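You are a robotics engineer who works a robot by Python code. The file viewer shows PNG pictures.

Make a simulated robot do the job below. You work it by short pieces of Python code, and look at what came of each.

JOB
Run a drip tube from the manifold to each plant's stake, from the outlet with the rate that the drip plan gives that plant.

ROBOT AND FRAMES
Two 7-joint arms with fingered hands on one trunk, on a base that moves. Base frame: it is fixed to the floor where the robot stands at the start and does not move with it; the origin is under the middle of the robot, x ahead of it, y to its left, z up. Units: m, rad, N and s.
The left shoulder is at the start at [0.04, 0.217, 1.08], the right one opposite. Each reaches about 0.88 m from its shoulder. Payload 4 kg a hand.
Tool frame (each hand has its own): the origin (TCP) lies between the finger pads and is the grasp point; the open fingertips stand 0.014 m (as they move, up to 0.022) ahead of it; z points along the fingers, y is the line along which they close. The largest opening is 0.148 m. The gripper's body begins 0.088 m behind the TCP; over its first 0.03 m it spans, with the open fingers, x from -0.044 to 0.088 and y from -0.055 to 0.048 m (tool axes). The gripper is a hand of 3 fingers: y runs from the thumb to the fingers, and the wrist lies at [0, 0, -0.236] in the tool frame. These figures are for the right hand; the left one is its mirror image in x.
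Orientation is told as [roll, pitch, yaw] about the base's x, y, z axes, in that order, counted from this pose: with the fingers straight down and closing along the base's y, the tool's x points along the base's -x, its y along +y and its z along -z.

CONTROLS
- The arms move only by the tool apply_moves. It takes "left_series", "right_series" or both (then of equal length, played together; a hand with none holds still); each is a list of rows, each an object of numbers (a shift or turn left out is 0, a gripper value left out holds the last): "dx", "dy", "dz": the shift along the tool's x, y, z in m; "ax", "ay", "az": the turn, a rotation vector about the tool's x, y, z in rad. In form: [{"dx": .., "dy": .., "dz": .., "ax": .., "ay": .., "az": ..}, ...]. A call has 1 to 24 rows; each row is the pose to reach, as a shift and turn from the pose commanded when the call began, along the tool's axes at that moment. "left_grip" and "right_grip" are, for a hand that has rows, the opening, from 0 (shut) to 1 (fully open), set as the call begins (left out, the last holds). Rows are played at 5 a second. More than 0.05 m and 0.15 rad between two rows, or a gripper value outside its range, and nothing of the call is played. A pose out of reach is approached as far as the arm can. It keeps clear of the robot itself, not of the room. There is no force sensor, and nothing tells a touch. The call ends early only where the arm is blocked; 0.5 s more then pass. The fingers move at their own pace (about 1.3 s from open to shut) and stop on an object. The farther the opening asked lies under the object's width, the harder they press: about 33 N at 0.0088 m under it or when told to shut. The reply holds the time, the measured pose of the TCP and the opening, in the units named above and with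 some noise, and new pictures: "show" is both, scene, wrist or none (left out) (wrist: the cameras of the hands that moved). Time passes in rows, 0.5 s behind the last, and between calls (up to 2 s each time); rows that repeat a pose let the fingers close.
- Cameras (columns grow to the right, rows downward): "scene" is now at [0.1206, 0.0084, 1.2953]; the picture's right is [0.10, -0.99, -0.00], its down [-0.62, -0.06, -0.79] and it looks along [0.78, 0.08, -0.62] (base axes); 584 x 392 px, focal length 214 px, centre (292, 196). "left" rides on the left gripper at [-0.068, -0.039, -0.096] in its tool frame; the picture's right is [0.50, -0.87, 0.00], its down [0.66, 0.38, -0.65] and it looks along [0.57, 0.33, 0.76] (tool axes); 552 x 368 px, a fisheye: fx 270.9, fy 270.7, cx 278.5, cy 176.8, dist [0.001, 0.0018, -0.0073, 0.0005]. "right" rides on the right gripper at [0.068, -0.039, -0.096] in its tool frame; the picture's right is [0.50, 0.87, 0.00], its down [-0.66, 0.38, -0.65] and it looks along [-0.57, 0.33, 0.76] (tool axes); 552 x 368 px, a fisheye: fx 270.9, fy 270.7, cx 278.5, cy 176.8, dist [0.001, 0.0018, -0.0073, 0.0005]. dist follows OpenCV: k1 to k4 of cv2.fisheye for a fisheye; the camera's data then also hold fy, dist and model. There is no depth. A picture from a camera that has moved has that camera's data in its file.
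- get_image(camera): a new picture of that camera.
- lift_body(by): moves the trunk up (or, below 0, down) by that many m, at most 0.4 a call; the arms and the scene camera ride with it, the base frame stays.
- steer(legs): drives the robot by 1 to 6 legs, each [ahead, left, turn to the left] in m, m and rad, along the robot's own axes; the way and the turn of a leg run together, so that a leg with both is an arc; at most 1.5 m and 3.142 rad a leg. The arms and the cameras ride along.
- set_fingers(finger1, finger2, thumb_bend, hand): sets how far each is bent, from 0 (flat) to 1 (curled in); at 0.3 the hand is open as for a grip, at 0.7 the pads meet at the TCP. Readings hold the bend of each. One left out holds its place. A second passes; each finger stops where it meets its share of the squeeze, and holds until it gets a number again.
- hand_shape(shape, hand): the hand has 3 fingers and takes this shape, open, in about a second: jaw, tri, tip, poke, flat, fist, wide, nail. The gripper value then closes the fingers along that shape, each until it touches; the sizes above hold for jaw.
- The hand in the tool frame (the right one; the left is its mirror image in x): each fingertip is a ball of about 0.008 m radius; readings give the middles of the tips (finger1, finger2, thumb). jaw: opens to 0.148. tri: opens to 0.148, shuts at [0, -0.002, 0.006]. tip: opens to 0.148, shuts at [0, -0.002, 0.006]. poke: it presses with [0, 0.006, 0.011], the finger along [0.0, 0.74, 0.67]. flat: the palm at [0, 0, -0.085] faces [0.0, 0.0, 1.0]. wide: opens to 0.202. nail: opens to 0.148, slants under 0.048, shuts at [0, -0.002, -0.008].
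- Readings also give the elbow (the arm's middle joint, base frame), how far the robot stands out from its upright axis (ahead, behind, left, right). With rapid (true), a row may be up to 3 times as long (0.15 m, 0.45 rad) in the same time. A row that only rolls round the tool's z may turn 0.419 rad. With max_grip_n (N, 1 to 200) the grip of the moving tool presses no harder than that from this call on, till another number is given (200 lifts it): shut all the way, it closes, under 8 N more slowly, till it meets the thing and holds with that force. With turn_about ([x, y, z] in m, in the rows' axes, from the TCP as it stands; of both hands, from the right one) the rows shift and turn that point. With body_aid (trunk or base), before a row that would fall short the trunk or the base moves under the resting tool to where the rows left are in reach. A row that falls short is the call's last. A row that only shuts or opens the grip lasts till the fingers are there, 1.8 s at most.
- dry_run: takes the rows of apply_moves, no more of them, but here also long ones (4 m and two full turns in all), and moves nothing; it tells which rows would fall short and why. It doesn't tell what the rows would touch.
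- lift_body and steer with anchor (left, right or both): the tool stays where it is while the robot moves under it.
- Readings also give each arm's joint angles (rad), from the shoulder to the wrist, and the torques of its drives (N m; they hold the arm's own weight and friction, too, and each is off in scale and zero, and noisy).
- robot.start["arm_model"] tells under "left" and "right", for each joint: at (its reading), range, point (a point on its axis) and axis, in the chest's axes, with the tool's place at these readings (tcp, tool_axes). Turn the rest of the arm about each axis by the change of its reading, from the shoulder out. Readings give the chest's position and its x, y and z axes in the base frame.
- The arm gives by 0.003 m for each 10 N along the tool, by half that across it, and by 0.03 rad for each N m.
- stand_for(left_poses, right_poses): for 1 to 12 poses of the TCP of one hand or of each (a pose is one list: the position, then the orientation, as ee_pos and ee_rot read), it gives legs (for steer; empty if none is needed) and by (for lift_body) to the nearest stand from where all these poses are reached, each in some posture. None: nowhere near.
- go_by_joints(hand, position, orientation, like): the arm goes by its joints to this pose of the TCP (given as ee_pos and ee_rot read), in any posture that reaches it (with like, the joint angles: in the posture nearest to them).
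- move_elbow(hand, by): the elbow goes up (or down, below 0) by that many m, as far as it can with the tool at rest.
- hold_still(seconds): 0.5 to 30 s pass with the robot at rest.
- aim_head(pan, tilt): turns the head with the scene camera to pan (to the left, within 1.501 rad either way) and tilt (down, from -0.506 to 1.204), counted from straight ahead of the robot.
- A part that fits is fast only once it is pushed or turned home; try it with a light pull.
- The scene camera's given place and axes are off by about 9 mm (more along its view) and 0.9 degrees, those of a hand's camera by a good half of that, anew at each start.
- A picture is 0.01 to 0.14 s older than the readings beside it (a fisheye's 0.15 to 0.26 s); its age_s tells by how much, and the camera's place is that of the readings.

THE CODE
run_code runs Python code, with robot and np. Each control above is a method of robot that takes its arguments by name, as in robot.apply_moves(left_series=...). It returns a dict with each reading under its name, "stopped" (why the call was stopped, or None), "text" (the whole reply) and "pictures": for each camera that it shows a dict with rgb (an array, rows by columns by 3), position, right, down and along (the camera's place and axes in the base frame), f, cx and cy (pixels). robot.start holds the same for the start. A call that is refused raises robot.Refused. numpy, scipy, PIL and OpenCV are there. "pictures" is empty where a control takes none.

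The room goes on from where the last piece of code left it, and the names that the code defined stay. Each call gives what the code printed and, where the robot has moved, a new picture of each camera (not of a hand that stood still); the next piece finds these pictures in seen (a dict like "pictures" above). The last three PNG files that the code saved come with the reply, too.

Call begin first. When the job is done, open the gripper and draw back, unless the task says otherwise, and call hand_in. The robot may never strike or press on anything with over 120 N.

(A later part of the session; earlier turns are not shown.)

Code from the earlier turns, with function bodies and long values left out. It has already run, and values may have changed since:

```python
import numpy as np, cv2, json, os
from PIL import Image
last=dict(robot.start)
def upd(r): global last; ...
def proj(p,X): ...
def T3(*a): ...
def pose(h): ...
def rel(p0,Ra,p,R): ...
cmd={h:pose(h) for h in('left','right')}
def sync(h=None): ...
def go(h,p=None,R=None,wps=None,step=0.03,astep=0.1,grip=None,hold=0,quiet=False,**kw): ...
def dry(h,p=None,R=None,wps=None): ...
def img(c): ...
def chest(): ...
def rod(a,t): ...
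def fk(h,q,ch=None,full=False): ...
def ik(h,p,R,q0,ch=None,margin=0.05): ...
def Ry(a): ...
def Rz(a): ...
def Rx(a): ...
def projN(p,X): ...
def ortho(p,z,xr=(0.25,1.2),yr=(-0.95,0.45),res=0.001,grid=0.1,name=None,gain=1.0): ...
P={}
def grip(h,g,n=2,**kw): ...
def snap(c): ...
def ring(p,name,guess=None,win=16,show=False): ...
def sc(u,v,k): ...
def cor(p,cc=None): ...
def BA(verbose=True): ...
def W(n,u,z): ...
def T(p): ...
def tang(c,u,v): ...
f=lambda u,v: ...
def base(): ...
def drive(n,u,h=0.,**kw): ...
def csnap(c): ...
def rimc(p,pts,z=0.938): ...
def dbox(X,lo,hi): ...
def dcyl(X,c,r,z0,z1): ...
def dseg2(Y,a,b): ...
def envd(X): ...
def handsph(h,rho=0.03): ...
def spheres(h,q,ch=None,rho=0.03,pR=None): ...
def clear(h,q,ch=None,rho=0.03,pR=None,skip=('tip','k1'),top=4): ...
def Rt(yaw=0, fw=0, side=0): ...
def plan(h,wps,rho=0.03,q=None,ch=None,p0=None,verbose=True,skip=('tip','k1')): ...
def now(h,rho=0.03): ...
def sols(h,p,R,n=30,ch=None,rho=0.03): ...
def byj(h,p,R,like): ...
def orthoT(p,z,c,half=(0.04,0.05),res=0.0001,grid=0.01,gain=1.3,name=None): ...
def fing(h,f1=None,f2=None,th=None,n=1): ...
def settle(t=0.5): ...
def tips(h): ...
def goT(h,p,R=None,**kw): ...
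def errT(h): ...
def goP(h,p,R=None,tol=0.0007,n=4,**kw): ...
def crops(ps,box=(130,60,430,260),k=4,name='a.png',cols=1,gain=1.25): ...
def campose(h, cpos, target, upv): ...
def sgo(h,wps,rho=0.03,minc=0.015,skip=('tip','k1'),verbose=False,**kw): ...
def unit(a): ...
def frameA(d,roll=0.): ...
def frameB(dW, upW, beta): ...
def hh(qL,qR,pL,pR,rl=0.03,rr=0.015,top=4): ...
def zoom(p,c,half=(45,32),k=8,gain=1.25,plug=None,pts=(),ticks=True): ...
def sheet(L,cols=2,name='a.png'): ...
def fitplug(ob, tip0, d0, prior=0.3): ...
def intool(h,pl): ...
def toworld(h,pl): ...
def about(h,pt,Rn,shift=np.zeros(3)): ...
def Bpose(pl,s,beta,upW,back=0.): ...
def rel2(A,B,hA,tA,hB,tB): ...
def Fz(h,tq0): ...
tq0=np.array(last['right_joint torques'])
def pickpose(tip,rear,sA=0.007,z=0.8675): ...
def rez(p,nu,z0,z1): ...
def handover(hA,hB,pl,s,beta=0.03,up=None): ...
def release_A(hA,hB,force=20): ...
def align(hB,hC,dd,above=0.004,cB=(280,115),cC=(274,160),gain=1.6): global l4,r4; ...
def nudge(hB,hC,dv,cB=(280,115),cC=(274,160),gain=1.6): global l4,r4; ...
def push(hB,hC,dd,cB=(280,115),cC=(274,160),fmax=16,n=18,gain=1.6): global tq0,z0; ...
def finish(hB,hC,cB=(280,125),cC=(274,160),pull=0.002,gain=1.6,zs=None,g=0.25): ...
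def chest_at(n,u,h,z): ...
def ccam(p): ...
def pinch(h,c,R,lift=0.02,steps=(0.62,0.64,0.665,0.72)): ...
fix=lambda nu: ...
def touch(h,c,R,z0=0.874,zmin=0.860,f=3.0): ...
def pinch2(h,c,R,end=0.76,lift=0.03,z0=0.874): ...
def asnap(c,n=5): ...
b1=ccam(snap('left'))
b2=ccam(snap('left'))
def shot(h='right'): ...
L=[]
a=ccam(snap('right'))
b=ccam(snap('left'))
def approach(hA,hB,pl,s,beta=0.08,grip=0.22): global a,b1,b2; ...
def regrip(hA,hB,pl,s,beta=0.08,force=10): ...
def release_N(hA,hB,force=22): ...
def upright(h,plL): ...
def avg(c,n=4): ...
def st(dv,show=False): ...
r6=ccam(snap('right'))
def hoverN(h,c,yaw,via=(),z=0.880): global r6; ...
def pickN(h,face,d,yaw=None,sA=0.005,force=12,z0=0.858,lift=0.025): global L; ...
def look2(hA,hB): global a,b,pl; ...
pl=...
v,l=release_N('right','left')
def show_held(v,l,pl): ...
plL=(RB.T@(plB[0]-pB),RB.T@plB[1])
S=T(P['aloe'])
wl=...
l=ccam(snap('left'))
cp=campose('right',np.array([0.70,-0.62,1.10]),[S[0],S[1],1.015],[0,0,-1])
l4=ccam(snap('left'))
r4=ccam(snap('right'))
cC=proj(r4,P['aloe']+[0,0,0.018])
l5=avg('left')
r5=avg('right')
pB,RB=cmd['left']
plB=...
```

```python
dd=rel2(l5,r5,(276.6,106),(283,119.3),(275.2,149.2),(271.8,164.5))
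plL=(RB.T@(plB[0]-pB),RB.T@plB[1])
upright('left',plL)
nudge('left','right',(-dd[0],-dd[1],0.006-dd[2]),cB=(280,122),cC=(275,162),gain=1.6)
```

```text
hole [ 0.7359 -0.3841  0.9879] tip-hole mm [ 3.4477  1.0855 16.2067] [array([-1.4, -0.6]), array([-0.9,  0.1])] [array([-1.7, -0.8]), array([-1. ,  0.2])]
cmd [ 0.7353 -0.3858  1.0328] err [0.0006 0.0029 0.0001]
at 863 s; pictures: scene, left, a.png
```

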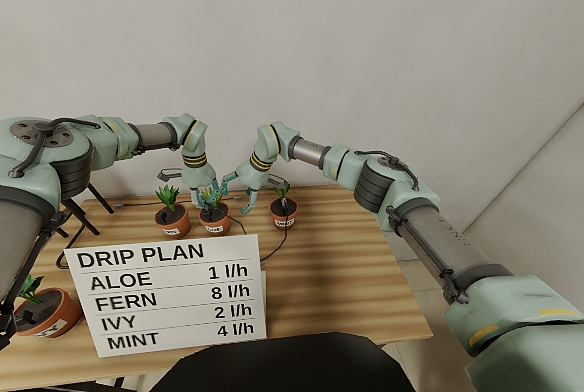

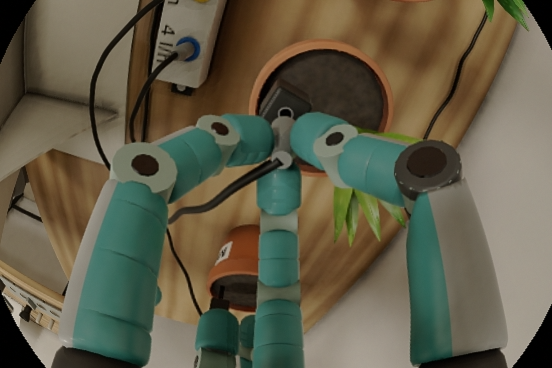

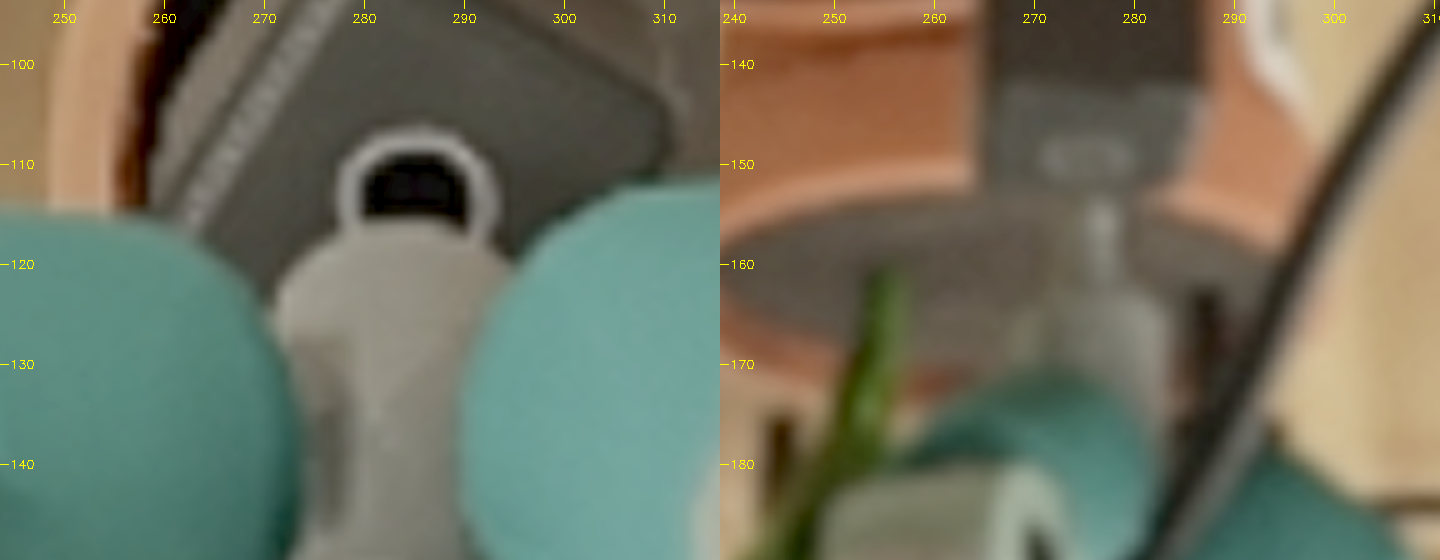

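```python
dd=rel2(l4,r4,(285.2,113.3),(283.9,119.2),(275.2,149.1),(275.8,154.3))
def push2(hB,hC,dd,cB=(280,120),cC=(275,160),fmax=17,n=18,gain=1.6):
    global tq0,z0
    go(hB,cmd[hB][0]-W(dd[0],dd[1],0),quiet=True,hold=1); z0=cmd[hB][0][2]-dd[2]; zr=pose(hB)[0][2]-dd[2]
    tq0=np.array(last[hB+'_joint torques']); ims=[]; ok=True
    shot=lambda:[zoom(snap(hB),cB,(36,28),10,gain=gain),zoom(snap(hC),cC,(36,28),10,gain=gain)]
    if dd[2]>0.003: go(hB,cmd[hB][0]-[0,0,dd[2]-0.002],quiet=True,hold=1,step=0.003)
    ims+=shot()
    for i in range(n):
        go(hB,cmd[hB][0]-[0,0,0.002],quiet=True,hold=1); F=Fz(hB,tq0); dep=zr-pose(hB)[0][2]
        print('cmd %.1f depth %.1f'%((z0-cmd[hB][0][2])*1000,dep*1000),F.round(1),last[hB+'_gripper_width'])
        if i==2: ims+=shot()
        if F[2]>7 and dep<0.003: print('blocked at the mouth'); ok=False; break
        if F[2]>fmax or errT(hB)[2]>0.011: break
    sheet(ims+shot()); return ok
ok=push2('left','right',dd)
```

```text
hole [ 0.739  -0.3818  0.9877] tip-hole mm [-0.6439 -1.1674  6.3602] [array([-1.8, -0.8]), array([-1.1,  0.2])] [array([-2.2, -1. ]), array([-1.4,  0.2])]
cmd 0.0 depth 0.3 [-0.4  0.2  0.2] 0.0114
cmd 2.0 depth 2.2 [-0.8 -0.2  1.5] 0.0113
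cmd 4.0 depth 3.7 [-1.1  0.1  2.8] 0.0113
cmd 6.0 depth 4.3 [-0.9  0.2  3.2] 0.0113
cmd 8.0 depth 6.2 [-0.3 -0.1  4.7] 0.0113
cmd 10.0 depth 7.1 [-0.7  0.1  6.3] 0.0113
cmd 12.0 depth 9.6 [ 0.5 -0.1  5. ] 0.0113
cmd 14.0 depth 12.5 [ 0.7 -0.3  5.4] 0.0114
cmd 16.0 depth 12.9 [0.3 0.6 7.8] 0.0117
cmd 18.0 depth 11.8 [0.1 1.  9.4] 0.0125
cmd 20.0 depth 12.9 [ 0.7  0.5 11.8] 0.0125
cmd 22.0 depth 13.1 [-2.3  1.6 16.4] 0.0128
cmd 24.0 depth 13.1 [-3.1  1.7 18.9] 0.0129
at 874 s; pictures: scene, left, a.png
```

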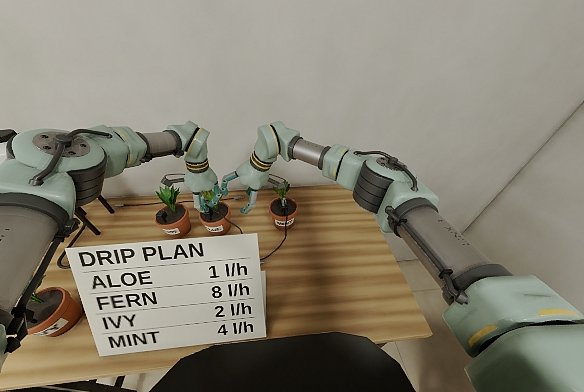

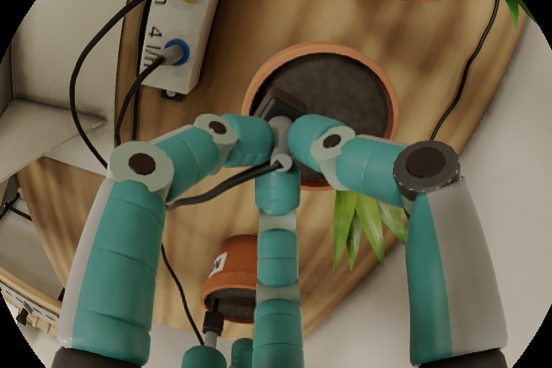

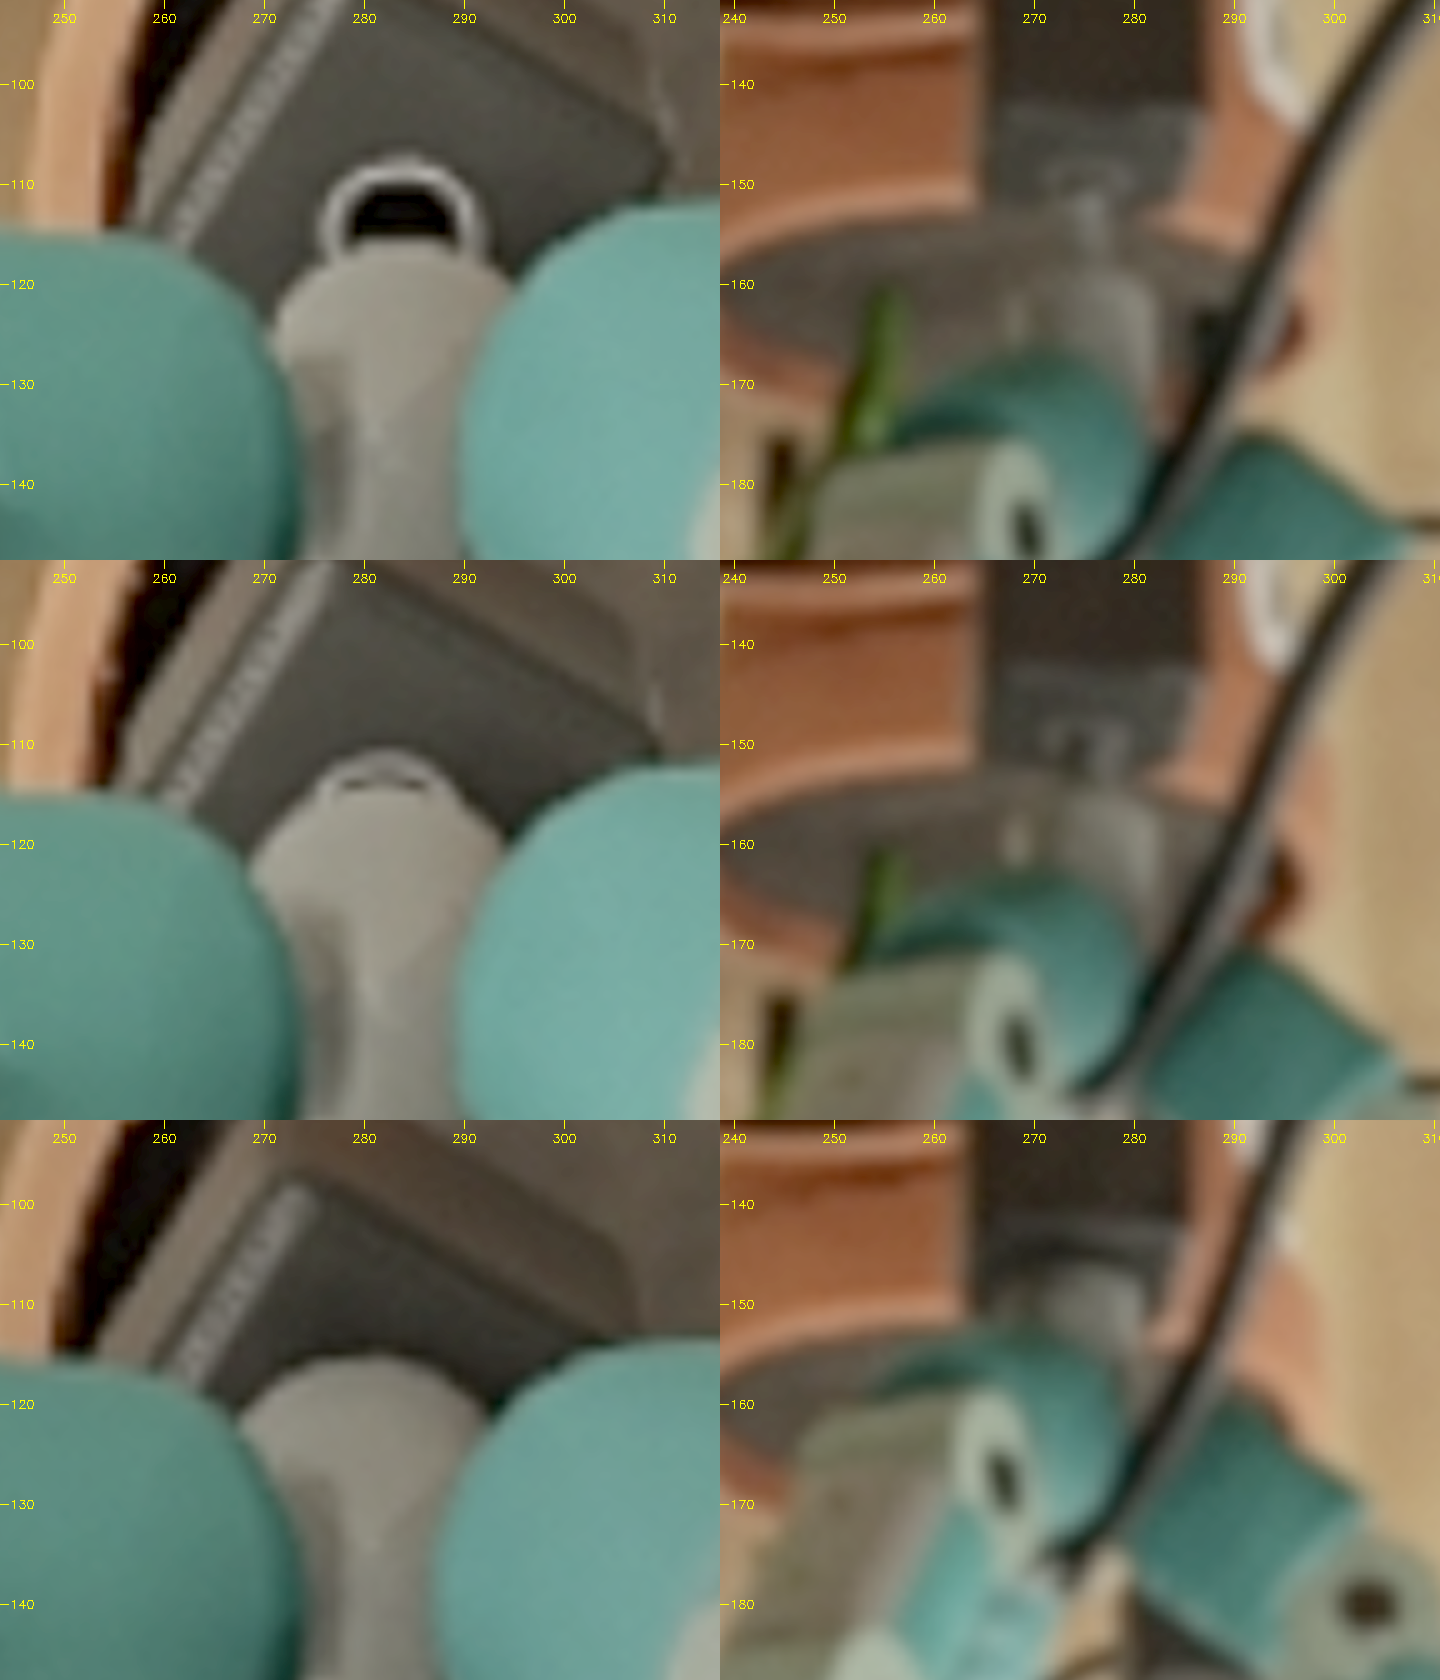

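```python
finish('left','right',cB=(280,125),cC=(275,160),zs=z0-0.0125,g=0.2)
p,R=cmd['left']
sgo('left',[(p+[0,0,0.05],R),(p+W(-0.02,0.02,0.19),R)],step=0.015,minc=0.0); settle()
r5=avg('right'); Image.fromarray(zoom(r5,(275,160),(45,40),10,gain=1.6)).save('b.png')
```

```text
-0.003 depth 11.7 [-0.3 -0.5  6.8]
0.0 depth 11.1 [ 0.7 -0.8  1.7]
0.002 depth 11.0 [ 2.3 -0.9 -1.3]
-0.005 depth 13.3 [-0.9 -0.4  8.4]
-0.0005 depth 11.6 [ 0.2 -0.8  1.6]
left [ 0.7164 -0.3617  1.2035] err [0.0005 0.003  0.0001] q [2.042, 0.367, -2.222, 1.054, -1.606, 1.815, 0.766] way (0.027, 'aloe_plant', 'k2') now (0.175, 'sign', 'k2')
at 885 s; pictures: scene, left, a.png, b.png
```

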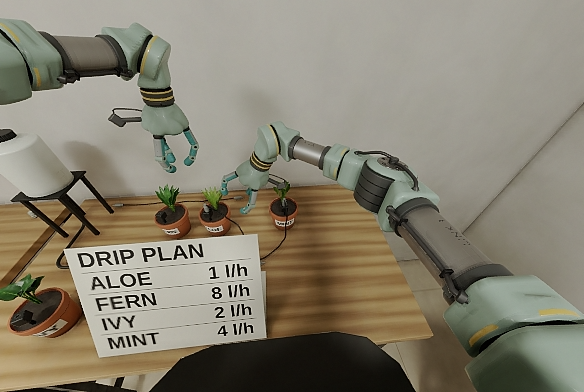

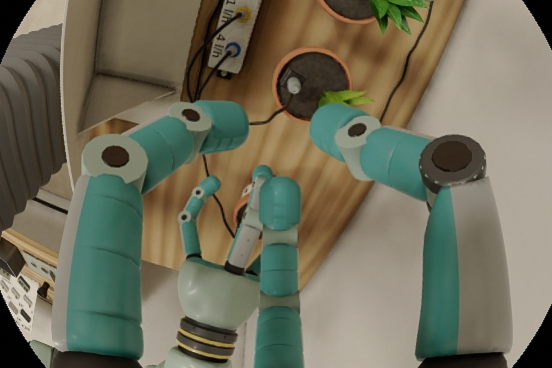

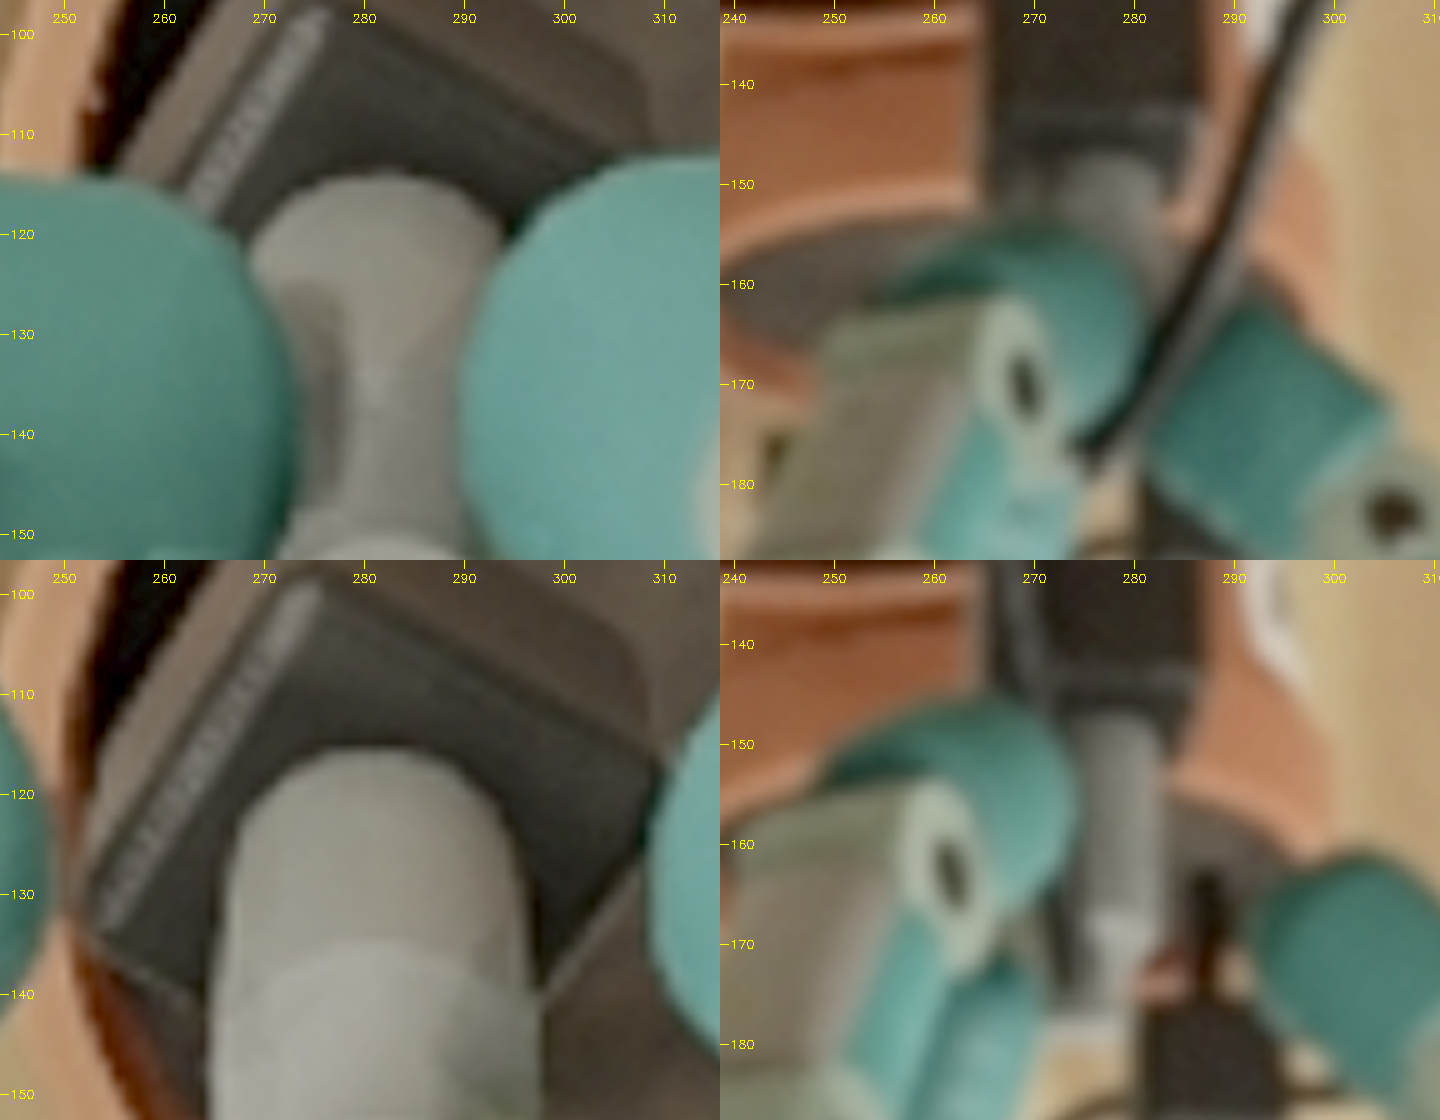

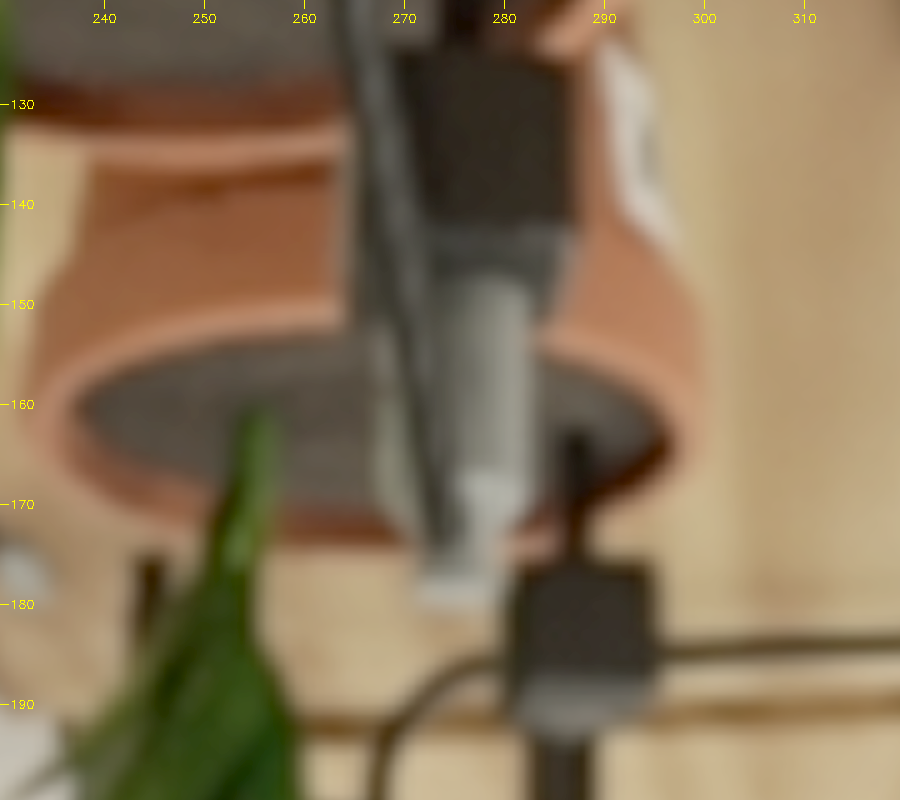

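```python
p,R=cmd['right']
sgo('right',[(p+W(-0.01,-0.02,0.08),R),(W(0.62,-0.66,1.25),Rt(1.3)),(W(0.56,-0.78,1.27),Rt(1.6))],rho=0.05)
sgo('left',[(W(0.58,-0.36,1.26),Rt(3.1))],grip=0.5)
r=drive(0.095,-0.20,0.0)
print(T(pose('left')[0]),T(pose('right')[0]))
l=csnap('left'); s=csnap('scene')
Image.fromarray(orthoT(s,0.856,(0.66,-0.05),(0.34,0.34),res=0.0007,grid=0.05)).save('a.png')
```

```text
right [ 0.5649 -0.7778  1.2739] err [0.0049 0.0022 0.0039] q [2.114, 0.63, -1.749, 1.759, -1.792, 2.012, 0.401] way (0.067, 'mint_plant', 'k2') now (0.241, 'sign', 'k2')
left [ 0.5797 -0.3587  1.2586] err [-0.0003  0.0013 -0.0014] q [2.306, 0.714, -2.114, 1.733, -1.606, 1.778, 1.829] way (0.156, 'sign', 'k2') now (0.166, 'sign', 'k2')
base [ 0.0981 -0.1998 -0.0081] [0.549, 0.276, 0.516, 0.477]
[0.5783 0.0368 1.2591] [ 0.5613 -0.3816  1.2724]
at 895 s; pictures: scene, right, left, a.png
```

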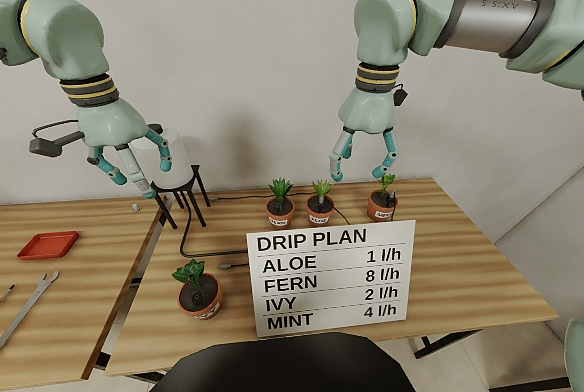

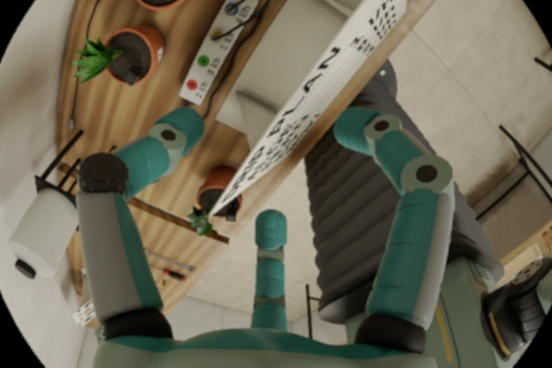

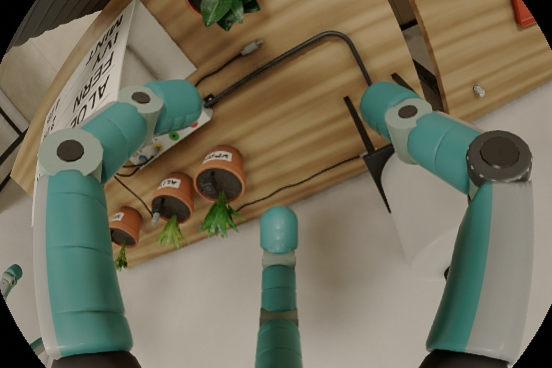

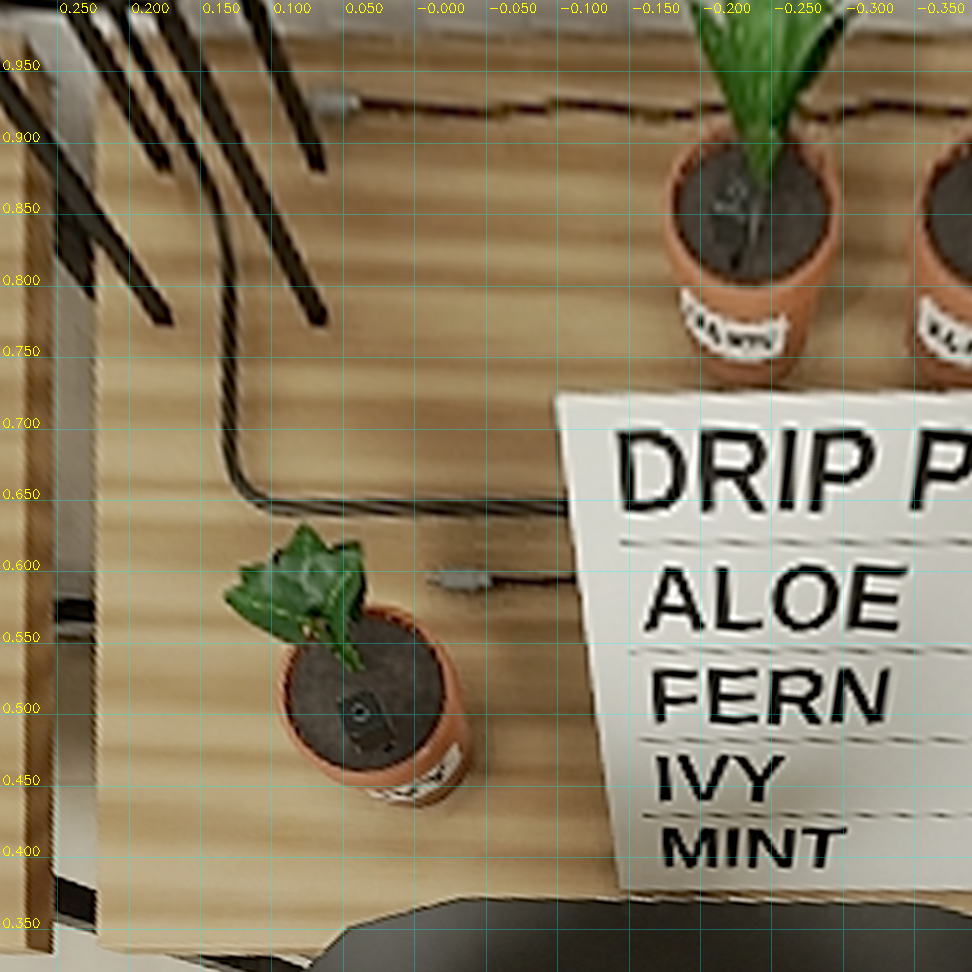

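```python
OFF={'left':np.eye(3),'right':np.eye(3)}
def vR(h): return cmd[h][1]@OFF[h].T
def hoverN(h,c,yaw,via=(),z=0.880,g=0.22,minc=0.015):
    global r6
    upd(robot.hand_shape(shape='nail',hand=h))
    go(h,quiet=True,grip=g,hold=2,max_grip_n=12); R=Rt(yaw)@OFF[h]
    sgo(h,list(via)+[(W(c[0],c[1],z+0.05),R),(W(c[0],c[1],z),R)],step=0.02,minc=minc); settle()
    r6=ccam(snap(h)); orthoT(r6,0.858,c,(0.035,0.04),name='a.png')
def pickN(h,face,d,yaw=None,sA=0.005,force=12,z0=0.858,lift=0.025):
    global L
    d=unit(np.array(d,float)); c=np.array(face)+d*(0.0075-sA); yaw=np.arctan2(d[0],-d[1]) if yaw is None else yaw; R=Rt(yaw)@OFF[h]
    go(h,W(c[0],c[1],z0+0.012),R,quiet=True,step=0.01); go(h,W(c[0],c[1],z0),R,quiet=True,step=0.005); z=z0-0.003
    go(h,W(c[0],c[1],z),R,quiet=True,step=0.002,hold=1); t0=np.array(last[h+'_joint torques']); log=[]
    while z>0.842:
        z-=0.001; go(h,W(c[0],c[1],z),R,quiet=True); F=Fz(h,t0)[2]; log.append((round(z,3),round(float(F),1)))
        if F>4.5: break
    print(log,tips(h)[:,2]); z+=0.0013
    go(h,W(c[0],c[1],z),R,quiet=True,hold=1); L=[]
    def shot():
        print(last[h+'_gripper_width'],last[h+'_fingertips']); L.append(zoom(snap(h),(278,180),(60,42),6,gain=1.6))
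    shot()
    go(h,quiet=True,grip=0.12,hold=2,max_grip_n=force); go(h,quiet=True,grip=0.0,hold=4); settle(); shot()
    go(h,W(c[0],c[1],z+lift),quiet=True,step=0.007); settle(); shot(); sheet(L)
def look2(hA,hB):
    global a,b,pl
    settle(); a=ccam(snap(hA)); b=ccam(snap(hB)); pA=cmd[hA][0]; RA=vR(hA)
    pl=(pA+RA@np.array([0,-0.0075,-0.010]),-RA[:,1]); print(last[hA+'_fingertips'])
    cb=proj(b,pl[0]-0.03*pl[1]); ca=proj(a,pl[0]-0.022*pl[1])
    sheet([zoom(a,ca,(45,32),8,gain=1.4,plug=pl),zoom(b,cb,(45,32),8,gain=1.6,plug=pl),zoom(a,ca,(45,32),8,gain=1.4),zoom(b,cb,(45,32),8,gain=1.6)])
def upA(hA,pl):
    up=np.cross(vR(hA)[:,0],pl[1]); return up*np.sign(up[2])
def approach(hA,hB,pl,s,beta=0.06,grip=0.2):
    global a,b1,b2
    pB,RB=Bpose(pl,s,beta,upA(hA,pl))
    sgo(hB,[(pB-RB[:,2]*0.03,RB)],step=0.015,grip=grip,max_grip_n=10); settle(); b2=ccam(snap(hB))
    sgo(hB,[(pB,RB)],step=0.007); settle(); b1=ccam(snap(hB)); a=ccam(snap(hA))
    print('rear px',proj(b1,pl[0]-0.045*pl[1]),proj(b2,pl[0]-0.045*pl[1]),last[hA+'_fingertips'])
    ca=proj(a,pl[0]-0.022*pl[1])
    sheet([zoom(a,ca,(45,32),8,gain=1.4,plug=pl),zoom(b1,(276,150),(45,32),8,gain=1.7,plug=pl),zoom(b2,(276,118),(45,32),8,gain=1.7),zoom(b1,(276,150),(45,32),8,gain=1.7)])
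def regrip(hA,hB,pl,s,beta=0.06,force=10):
    pB,RB=Bpose(pl,s,beta,upA(hA,pl)); print('shift in tool',cmd[hB][1].T@(pB-cmd[hB][0]))
    go(hB,quiet=True,grip=0.15,hold=1)
    sgo(hB,[(pB,RB)],step=0.005); settle(); b5=ccam(snap(hB))
    go(hB,quiet=True,grip=0.11,hold=2,max_grip_n=force)
    go(hB,quiet=True,grip=0.0,hold=6); settle(1); print(last[hB+'_fingertips'],last[hB+'_gripper_width'],last[hA+'_fingertips'])
    b7=ccam(snap(hB));a7=ccam(snap(hA))
    sheet([zoom(b5,(276,150),(45,32),8,plug=pl,gain=1.7),zoom(b7,(276,150),(45,32),8,gain=1.7),zoom(a7,proj(a7,pl[0]-0.022*pl[1]),(45,32),8,plug=pl,gain=1.5)])
def release_N(hA,hB,force=22):
    go(hB,quiet=True,grip=0.0,hold=3,max_grip_n=force); settle(1); print(last[hB+'_fingertips'],last[hB+'_gripper_width'])
    go(hA,quiet=True,grip=0.2,hold=3); settle(); print(last[hB+'_fingertips'],last[hB+'_gripper_width'],last[hA+'_fingertips'])
    p,R=cmd[hA]; V=vR(hA)
    sgo(hA,[(p-V[:,2]*0.03-V[:,1]*0.004,R),(p-V[:,2]*0.045-V[:,1]*0.03,R)],rho=0.05,step=0.012)
    go(hA,quiet=True,grip=0.6,hold=3); settle(); print(last[hB+'_fingertips'],last[hB+'_gripper_width'])
    return ccam(snap(hA)),ccam(snap(hB))
OFF['left']=Rz(2*np.pi/3)
R=Rt(np.pi)@OFF['left']; print('f1 dir',T(R@np.array([-0.866,0.5,0])),'cam',T(R@np.array([-0.068,-0.039,-0.096])))
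for bu in(-0.2,-0.1):
    print(bu); plan('left',[(W(0.61,-0.02,1.15),R),(W(0.595,-0.02,0.95),R),(W(0.595,-0.02,0.85),R)],ch=chest_at(0.098,bu,0,1.32))
```

```text
f1 dir [-0.  1.  0.] cam [0.0678 0.0394 0.096 ]
-0.2
[ 0.61 -0.02  1.15] ik 0.000 q [ 2.04  0.55 -2.1   1.69 -1.63  1.52  0.01] elb [0.44 0.19 1.46] 
   way [(0.073, 'tank', 'cam'), (0.114, 'sign', 'k2'), (0.139, 'ivy_plant', 'k2')] end [(0.073, 'tank', 'cam'), (0.114, 'sign', 'k2')]
[ 0.595 -0.02   0.95 ] ik 0.000 q [ 1.66  0.53 -2.17  1.69 -1.88  1.19  0.28] elb [0.47 0.18 1.33] 
   way [(0.002, 'ivy_plant', 'palm'), (0.046, 'ivy', 'k2'), (0.085, 'ivy_stake', 'k2')] end [(0.002, 'ivy_plant', 'palm'), (0.046, 'ivy', 'k2')]
[ 0.595 -0.02   0.85 ] ik 0.000 q [ 1.44  0.46 -2.19  1.51 -1.94  1.05  0.31] elb [0.47 0.16 1.26] 
   way [(-0.004, 'ivy_plant', 'palm'), (0.026, 'ivy', 'k2'), (0.075, 'sign', 'wrist')] end [(-0.003, 'ivy_plant', 'palm'), (0.019, 'ivy', 'palm')]
-0.1
[ 0.61 -0.02  1.15] ik 0.000 q [ 1.99  0.33 -2.02  1.61 -1.61  1.52  0.15] elb [0.47 0.21 1.45] 
   way [(0.073, 'tank', 'cam'), (0.114, 'sign', 'k2'), (0.139, 'ivy_plant', 'k2')] end [(0.073, 'tank', 'cam'), (0.114, 'sign', 'k2')]
[ 0.595 -0.02   0.95 ] ik 0.000 q [ 1.63  0.3  -2.12  1.6  -1.86  1.22  0.42] elb [0.5  0.2  1.33] 
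   way [(0.002, 'ivy_plant', 'palm'), (0.046, 'ivy', 'k2'), (0.085, 'ivy_stake', 'k2')] end [(0.002, 'ivy_plant', 'palm'), (0.046, 'ivy', 'k2')]
[ 0.595 -0.02   0.85 ] ik 0.000 q [ 1.42  0.24 -2.16  1.42 -1.93  1.1   0.42] elb [0.49 0.18 1.25] 
   way [(-0.004, 'ivy_plant', 'palm'), (0.026, 'ivy', 'k2'), (0.075, 'sign', 'wrist')] end [(-0.003, 'ivy_plant', 'palm'), (0.019, 'ivy', 'palm')]
at 895 s; pictures: none, as the robot has not moved
```

```python
sgo('left',[(W(0.58,0.02,1.24),Rt(2.2)),(W(0.50,0.02,1.20),Rt(2.62))],grip=0.8); settle(); p1=ccam(snap('left'))
Image.fromarray(orthoT(p1,1.02,(0.53,0.0),(0.12,0.14),res=0.0003,grid=0.02)).save('a.png')
sgo('left',[(W(0.58,-0.05,1.20),R)]); settle(); p2=ccam(snap('left'))
Image.fromarray(orthoT(p2,1.02,(0.53,0.0),(0.12,0.14),res=0.0003,grid=0.02)).save('b.png')
```

```text
left [0.4985 0.0208 1.1991] err [-0.0015  0.0008 -0.0009] q [2.255, 0.819, -2.075, 2.124, -1.663, 1.639, 1.716] way (0.142, 'tank', 'k2') now (0.157, 'sign', 'k2')
left [ 0.5806 -0.0511  1.2008] err [ 0.0006 -0.0011  0.0008] q [2.147, 0.55, -2.04, 1.785, -1.602, 1.604, 0.08] way (0.126, 'sign', 'k2') now (0.126, 'sign', 'k2')
at 904 s; pictures: scene, left, a.png, b.png
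```

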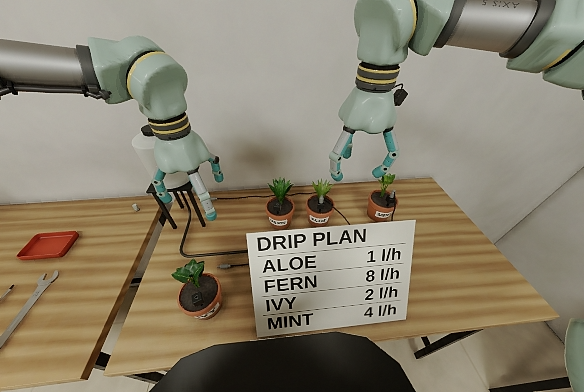

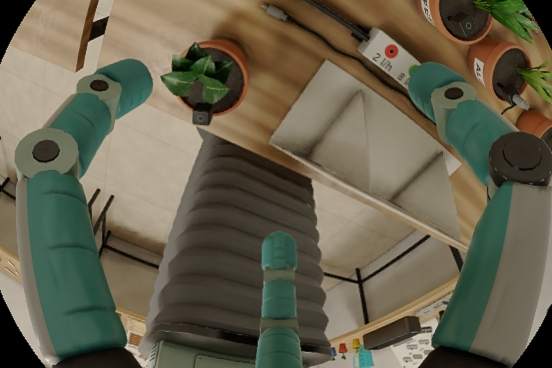

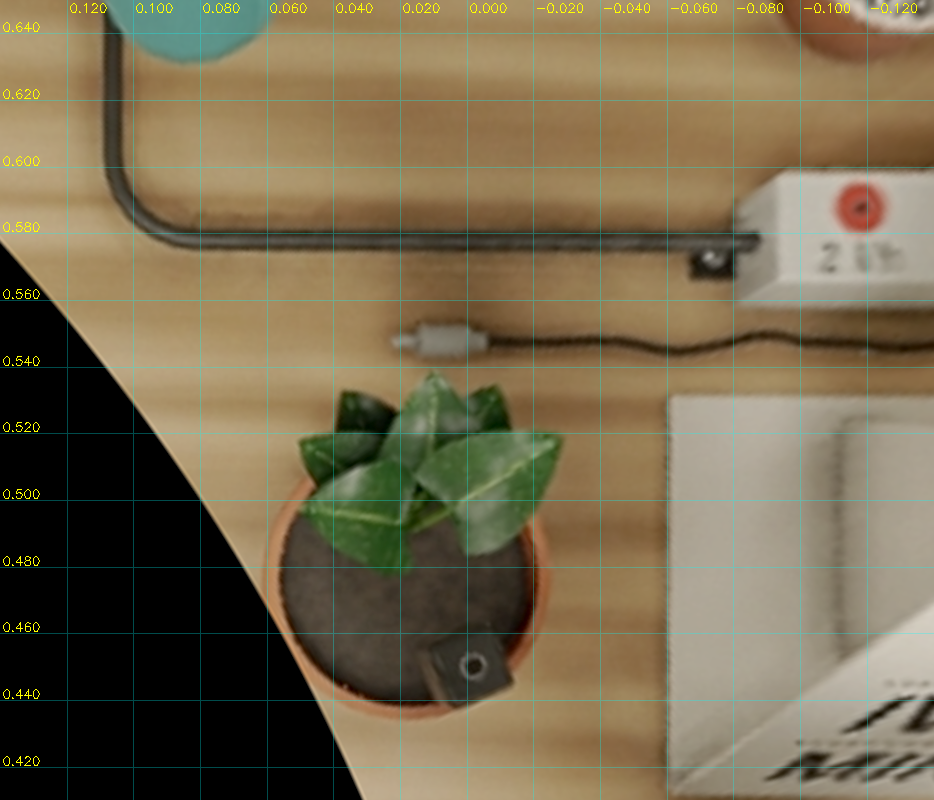

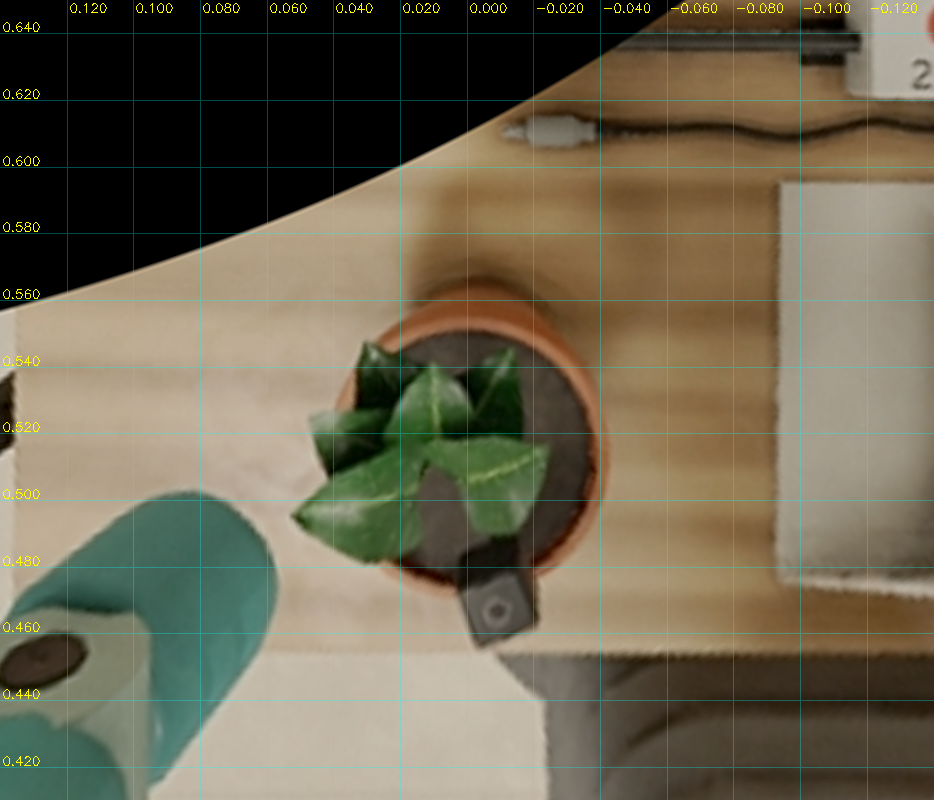

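```python
hoverN('left',(0.598,-0.024),np.pi,via=[(W(0.615,-0.035,1.10),R),(W(0.612,-0.035,0.94),R)],g=0.18,minc=-0.005)
print(last['left_fingertips'])
```

```text
left [ 0.599  -0.0233  0.88  ] err [0.001  0.0007 0.    ] q [1.525, 0.501, -2.201, 1.58, -1.922, 1.075, 0.312] way (0.0, 'ivy_plant', 'palm') now (0.001, 'ivy_plant', 'palm')
[[-0.0196, 0.0119, -0.0078], [0.0186, 0.0106, -0.0073], [0.0003, -0.0209, -0.0087]]
at 912 s; pictures: scene, left, a.png
```

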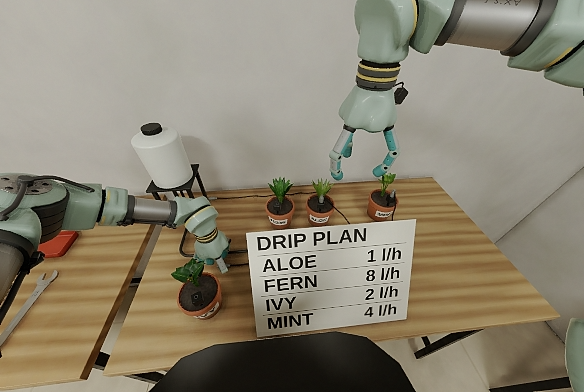

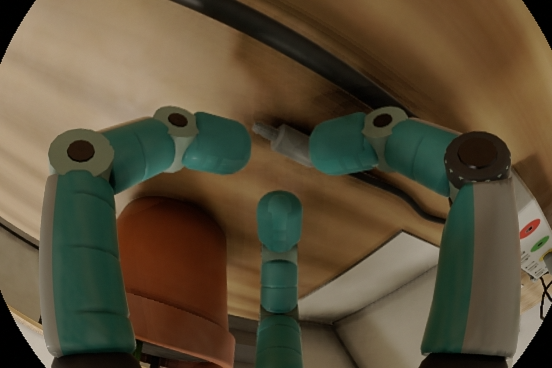

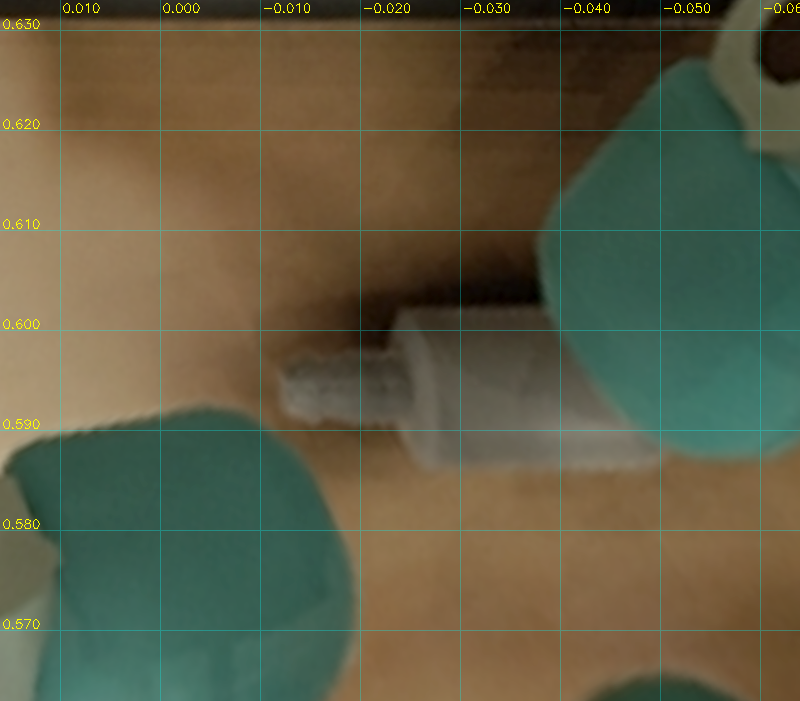

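```python
h='left'; face=np.array([0.5943,-0.0245]); d=np.array([0.,1.]); c=face+d*(0.0075-0.005)
go(h,quiet=True,grip=0.165,hold=2)
go(h,W(c[0],c[1],0.87),R,quiet=True,step=0.005); go(h,W(c[0],c[1],0.864),R,quiet=True,step=0.005); z=0.861
go(h,W(c[0],c[1],z),R,quiet=True,step=0.002,hold=1); t0=np.array(last[h+'_joint torques']); log=[]
while z>0.844:
    z-=0.001; go(h,W(c[0],c[1],z),R,quiet=True); F=Fz(h,t0); log.append((round(z,3),round(float(F[2]),1)))
    if F[2]>4: break
print(log,tips(h),last['left_fingertips'])
settle(); r6=ccam(snap(h)); Image.fromarray(zoom(r6,(310,140),(150,100),4,gain=1.6)).save('a.png')
```

```text
[(0.86, 0.3), (0.859, 0.1), (0.858, 2.6), (0.857, 1.3), (0.856, 3.9), (0.855, 4.1)] [[ 0.5933 -0.      0.8663]
 [ 0.576  -0.0318  0.8659]
 [ 0.611  -0.0306  0.8665]] [[-0.0182, 0.0102, -0.0079], [0.018, 0.0092, -0.0075], [-0.0007, -0.0204, -0.0078]]
at 919 s; pictures: scene, left, a.png
```

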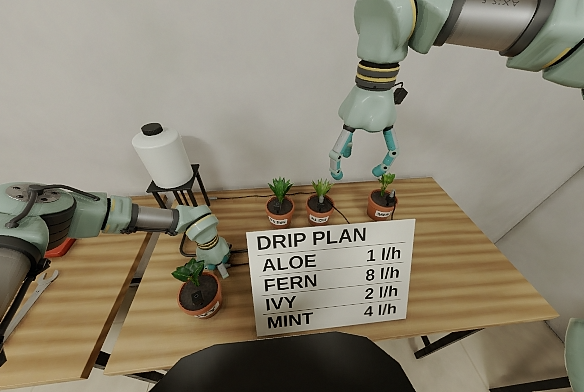

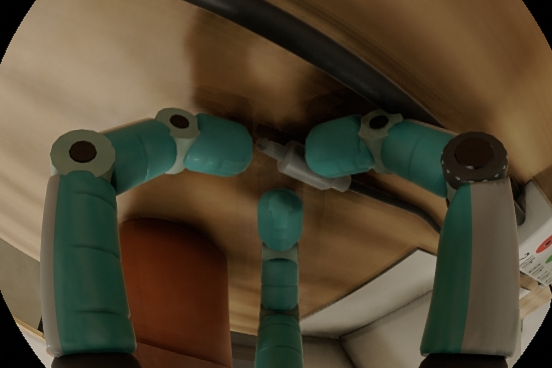

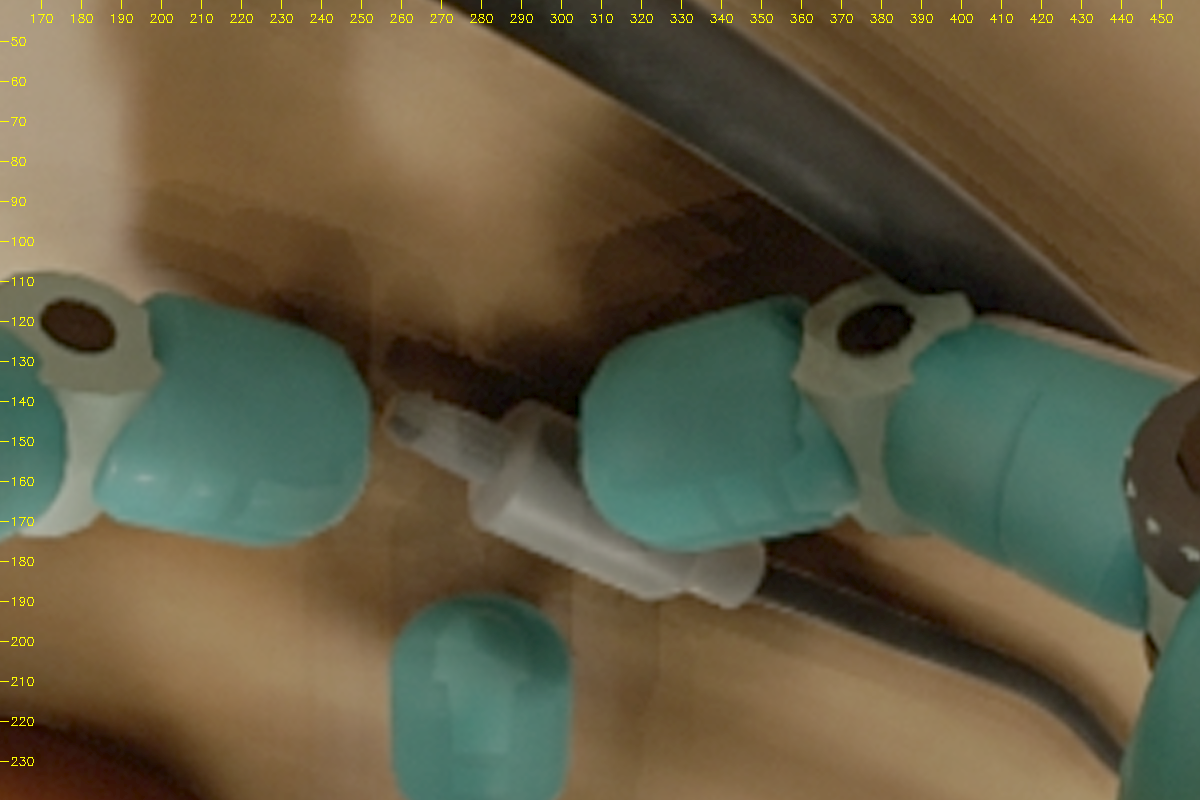

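```python
go(h,W(c[0],c[1],0.885),quiet=True,step=0.008)
fing(h,0.5,0.625,0.625)
c=face+d*(0.0105-0.012)
z,F=touch(h,c,R,z0=0.874,zmin=0.858,f=3.5)
L=[zoom(snap(h),(278,155),(60,42),6,gain=1.6)]
go(h,W(c[0],c[1],z+0.0015),quiet=True,hold=1)
for bb in(0.65,0.69): fing(h,None,bb,bb)
fing(h,None,0.75,0.75); L.append(zoom(snap(h),(278,155),(60,42),6,gain=1.6))
go(h,W(c[0],c[1],z+0.006),quiet=True,step=0.005); settle(); print(last['left_fingertips']); L.append(zoom(snap(h),(278,155),(60,42),6,gain=1.6)); sheet(L); zt=z
```

```text
[0.57, 0.71, 0.63] [[-0.0301, 0.0166, -0.0004], [0.0112, 0.007, -0.0036], [-0.0004, -0.0132, -0.0048]]
[(0.871, -1.4), (0.87, -0.0), (0.869, 0.0), (0.868, 0.1), (0.867, 0.0), (0.866, -1.3), (0.865, -1.7), (0.864, 0.4), (0.863, 2.7), (0.862, 3.8)] [0.86   0.8594 0.8594]
[0.5, 0.64, 0.62] [[-0.0388, 0.022, 0.0046], [0.0184, 0.0073, 0.0049], [0.0002, -0.0215, 0.005]]
[0.5, 0.67, 0.68] [[-0.0388, 0.022, 0.0046], [0.0102, 0.0089, 0.0067], [0.0005, -0.012, 0.0063]]
[0.5, 0.66, 0.68] [[-0.0388, 0.022, 0.0046], [0.011, 0.0103, 0.0064], [-0.0006, -0.0109, 0.0058]]
[[-0.0388, 0.022, 0.0046], [0.0142, 0.012, 0.0081], [-0.0001, -0.0079, 0.0054]]
at 935 s; pictures: scene, left, a.png
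```

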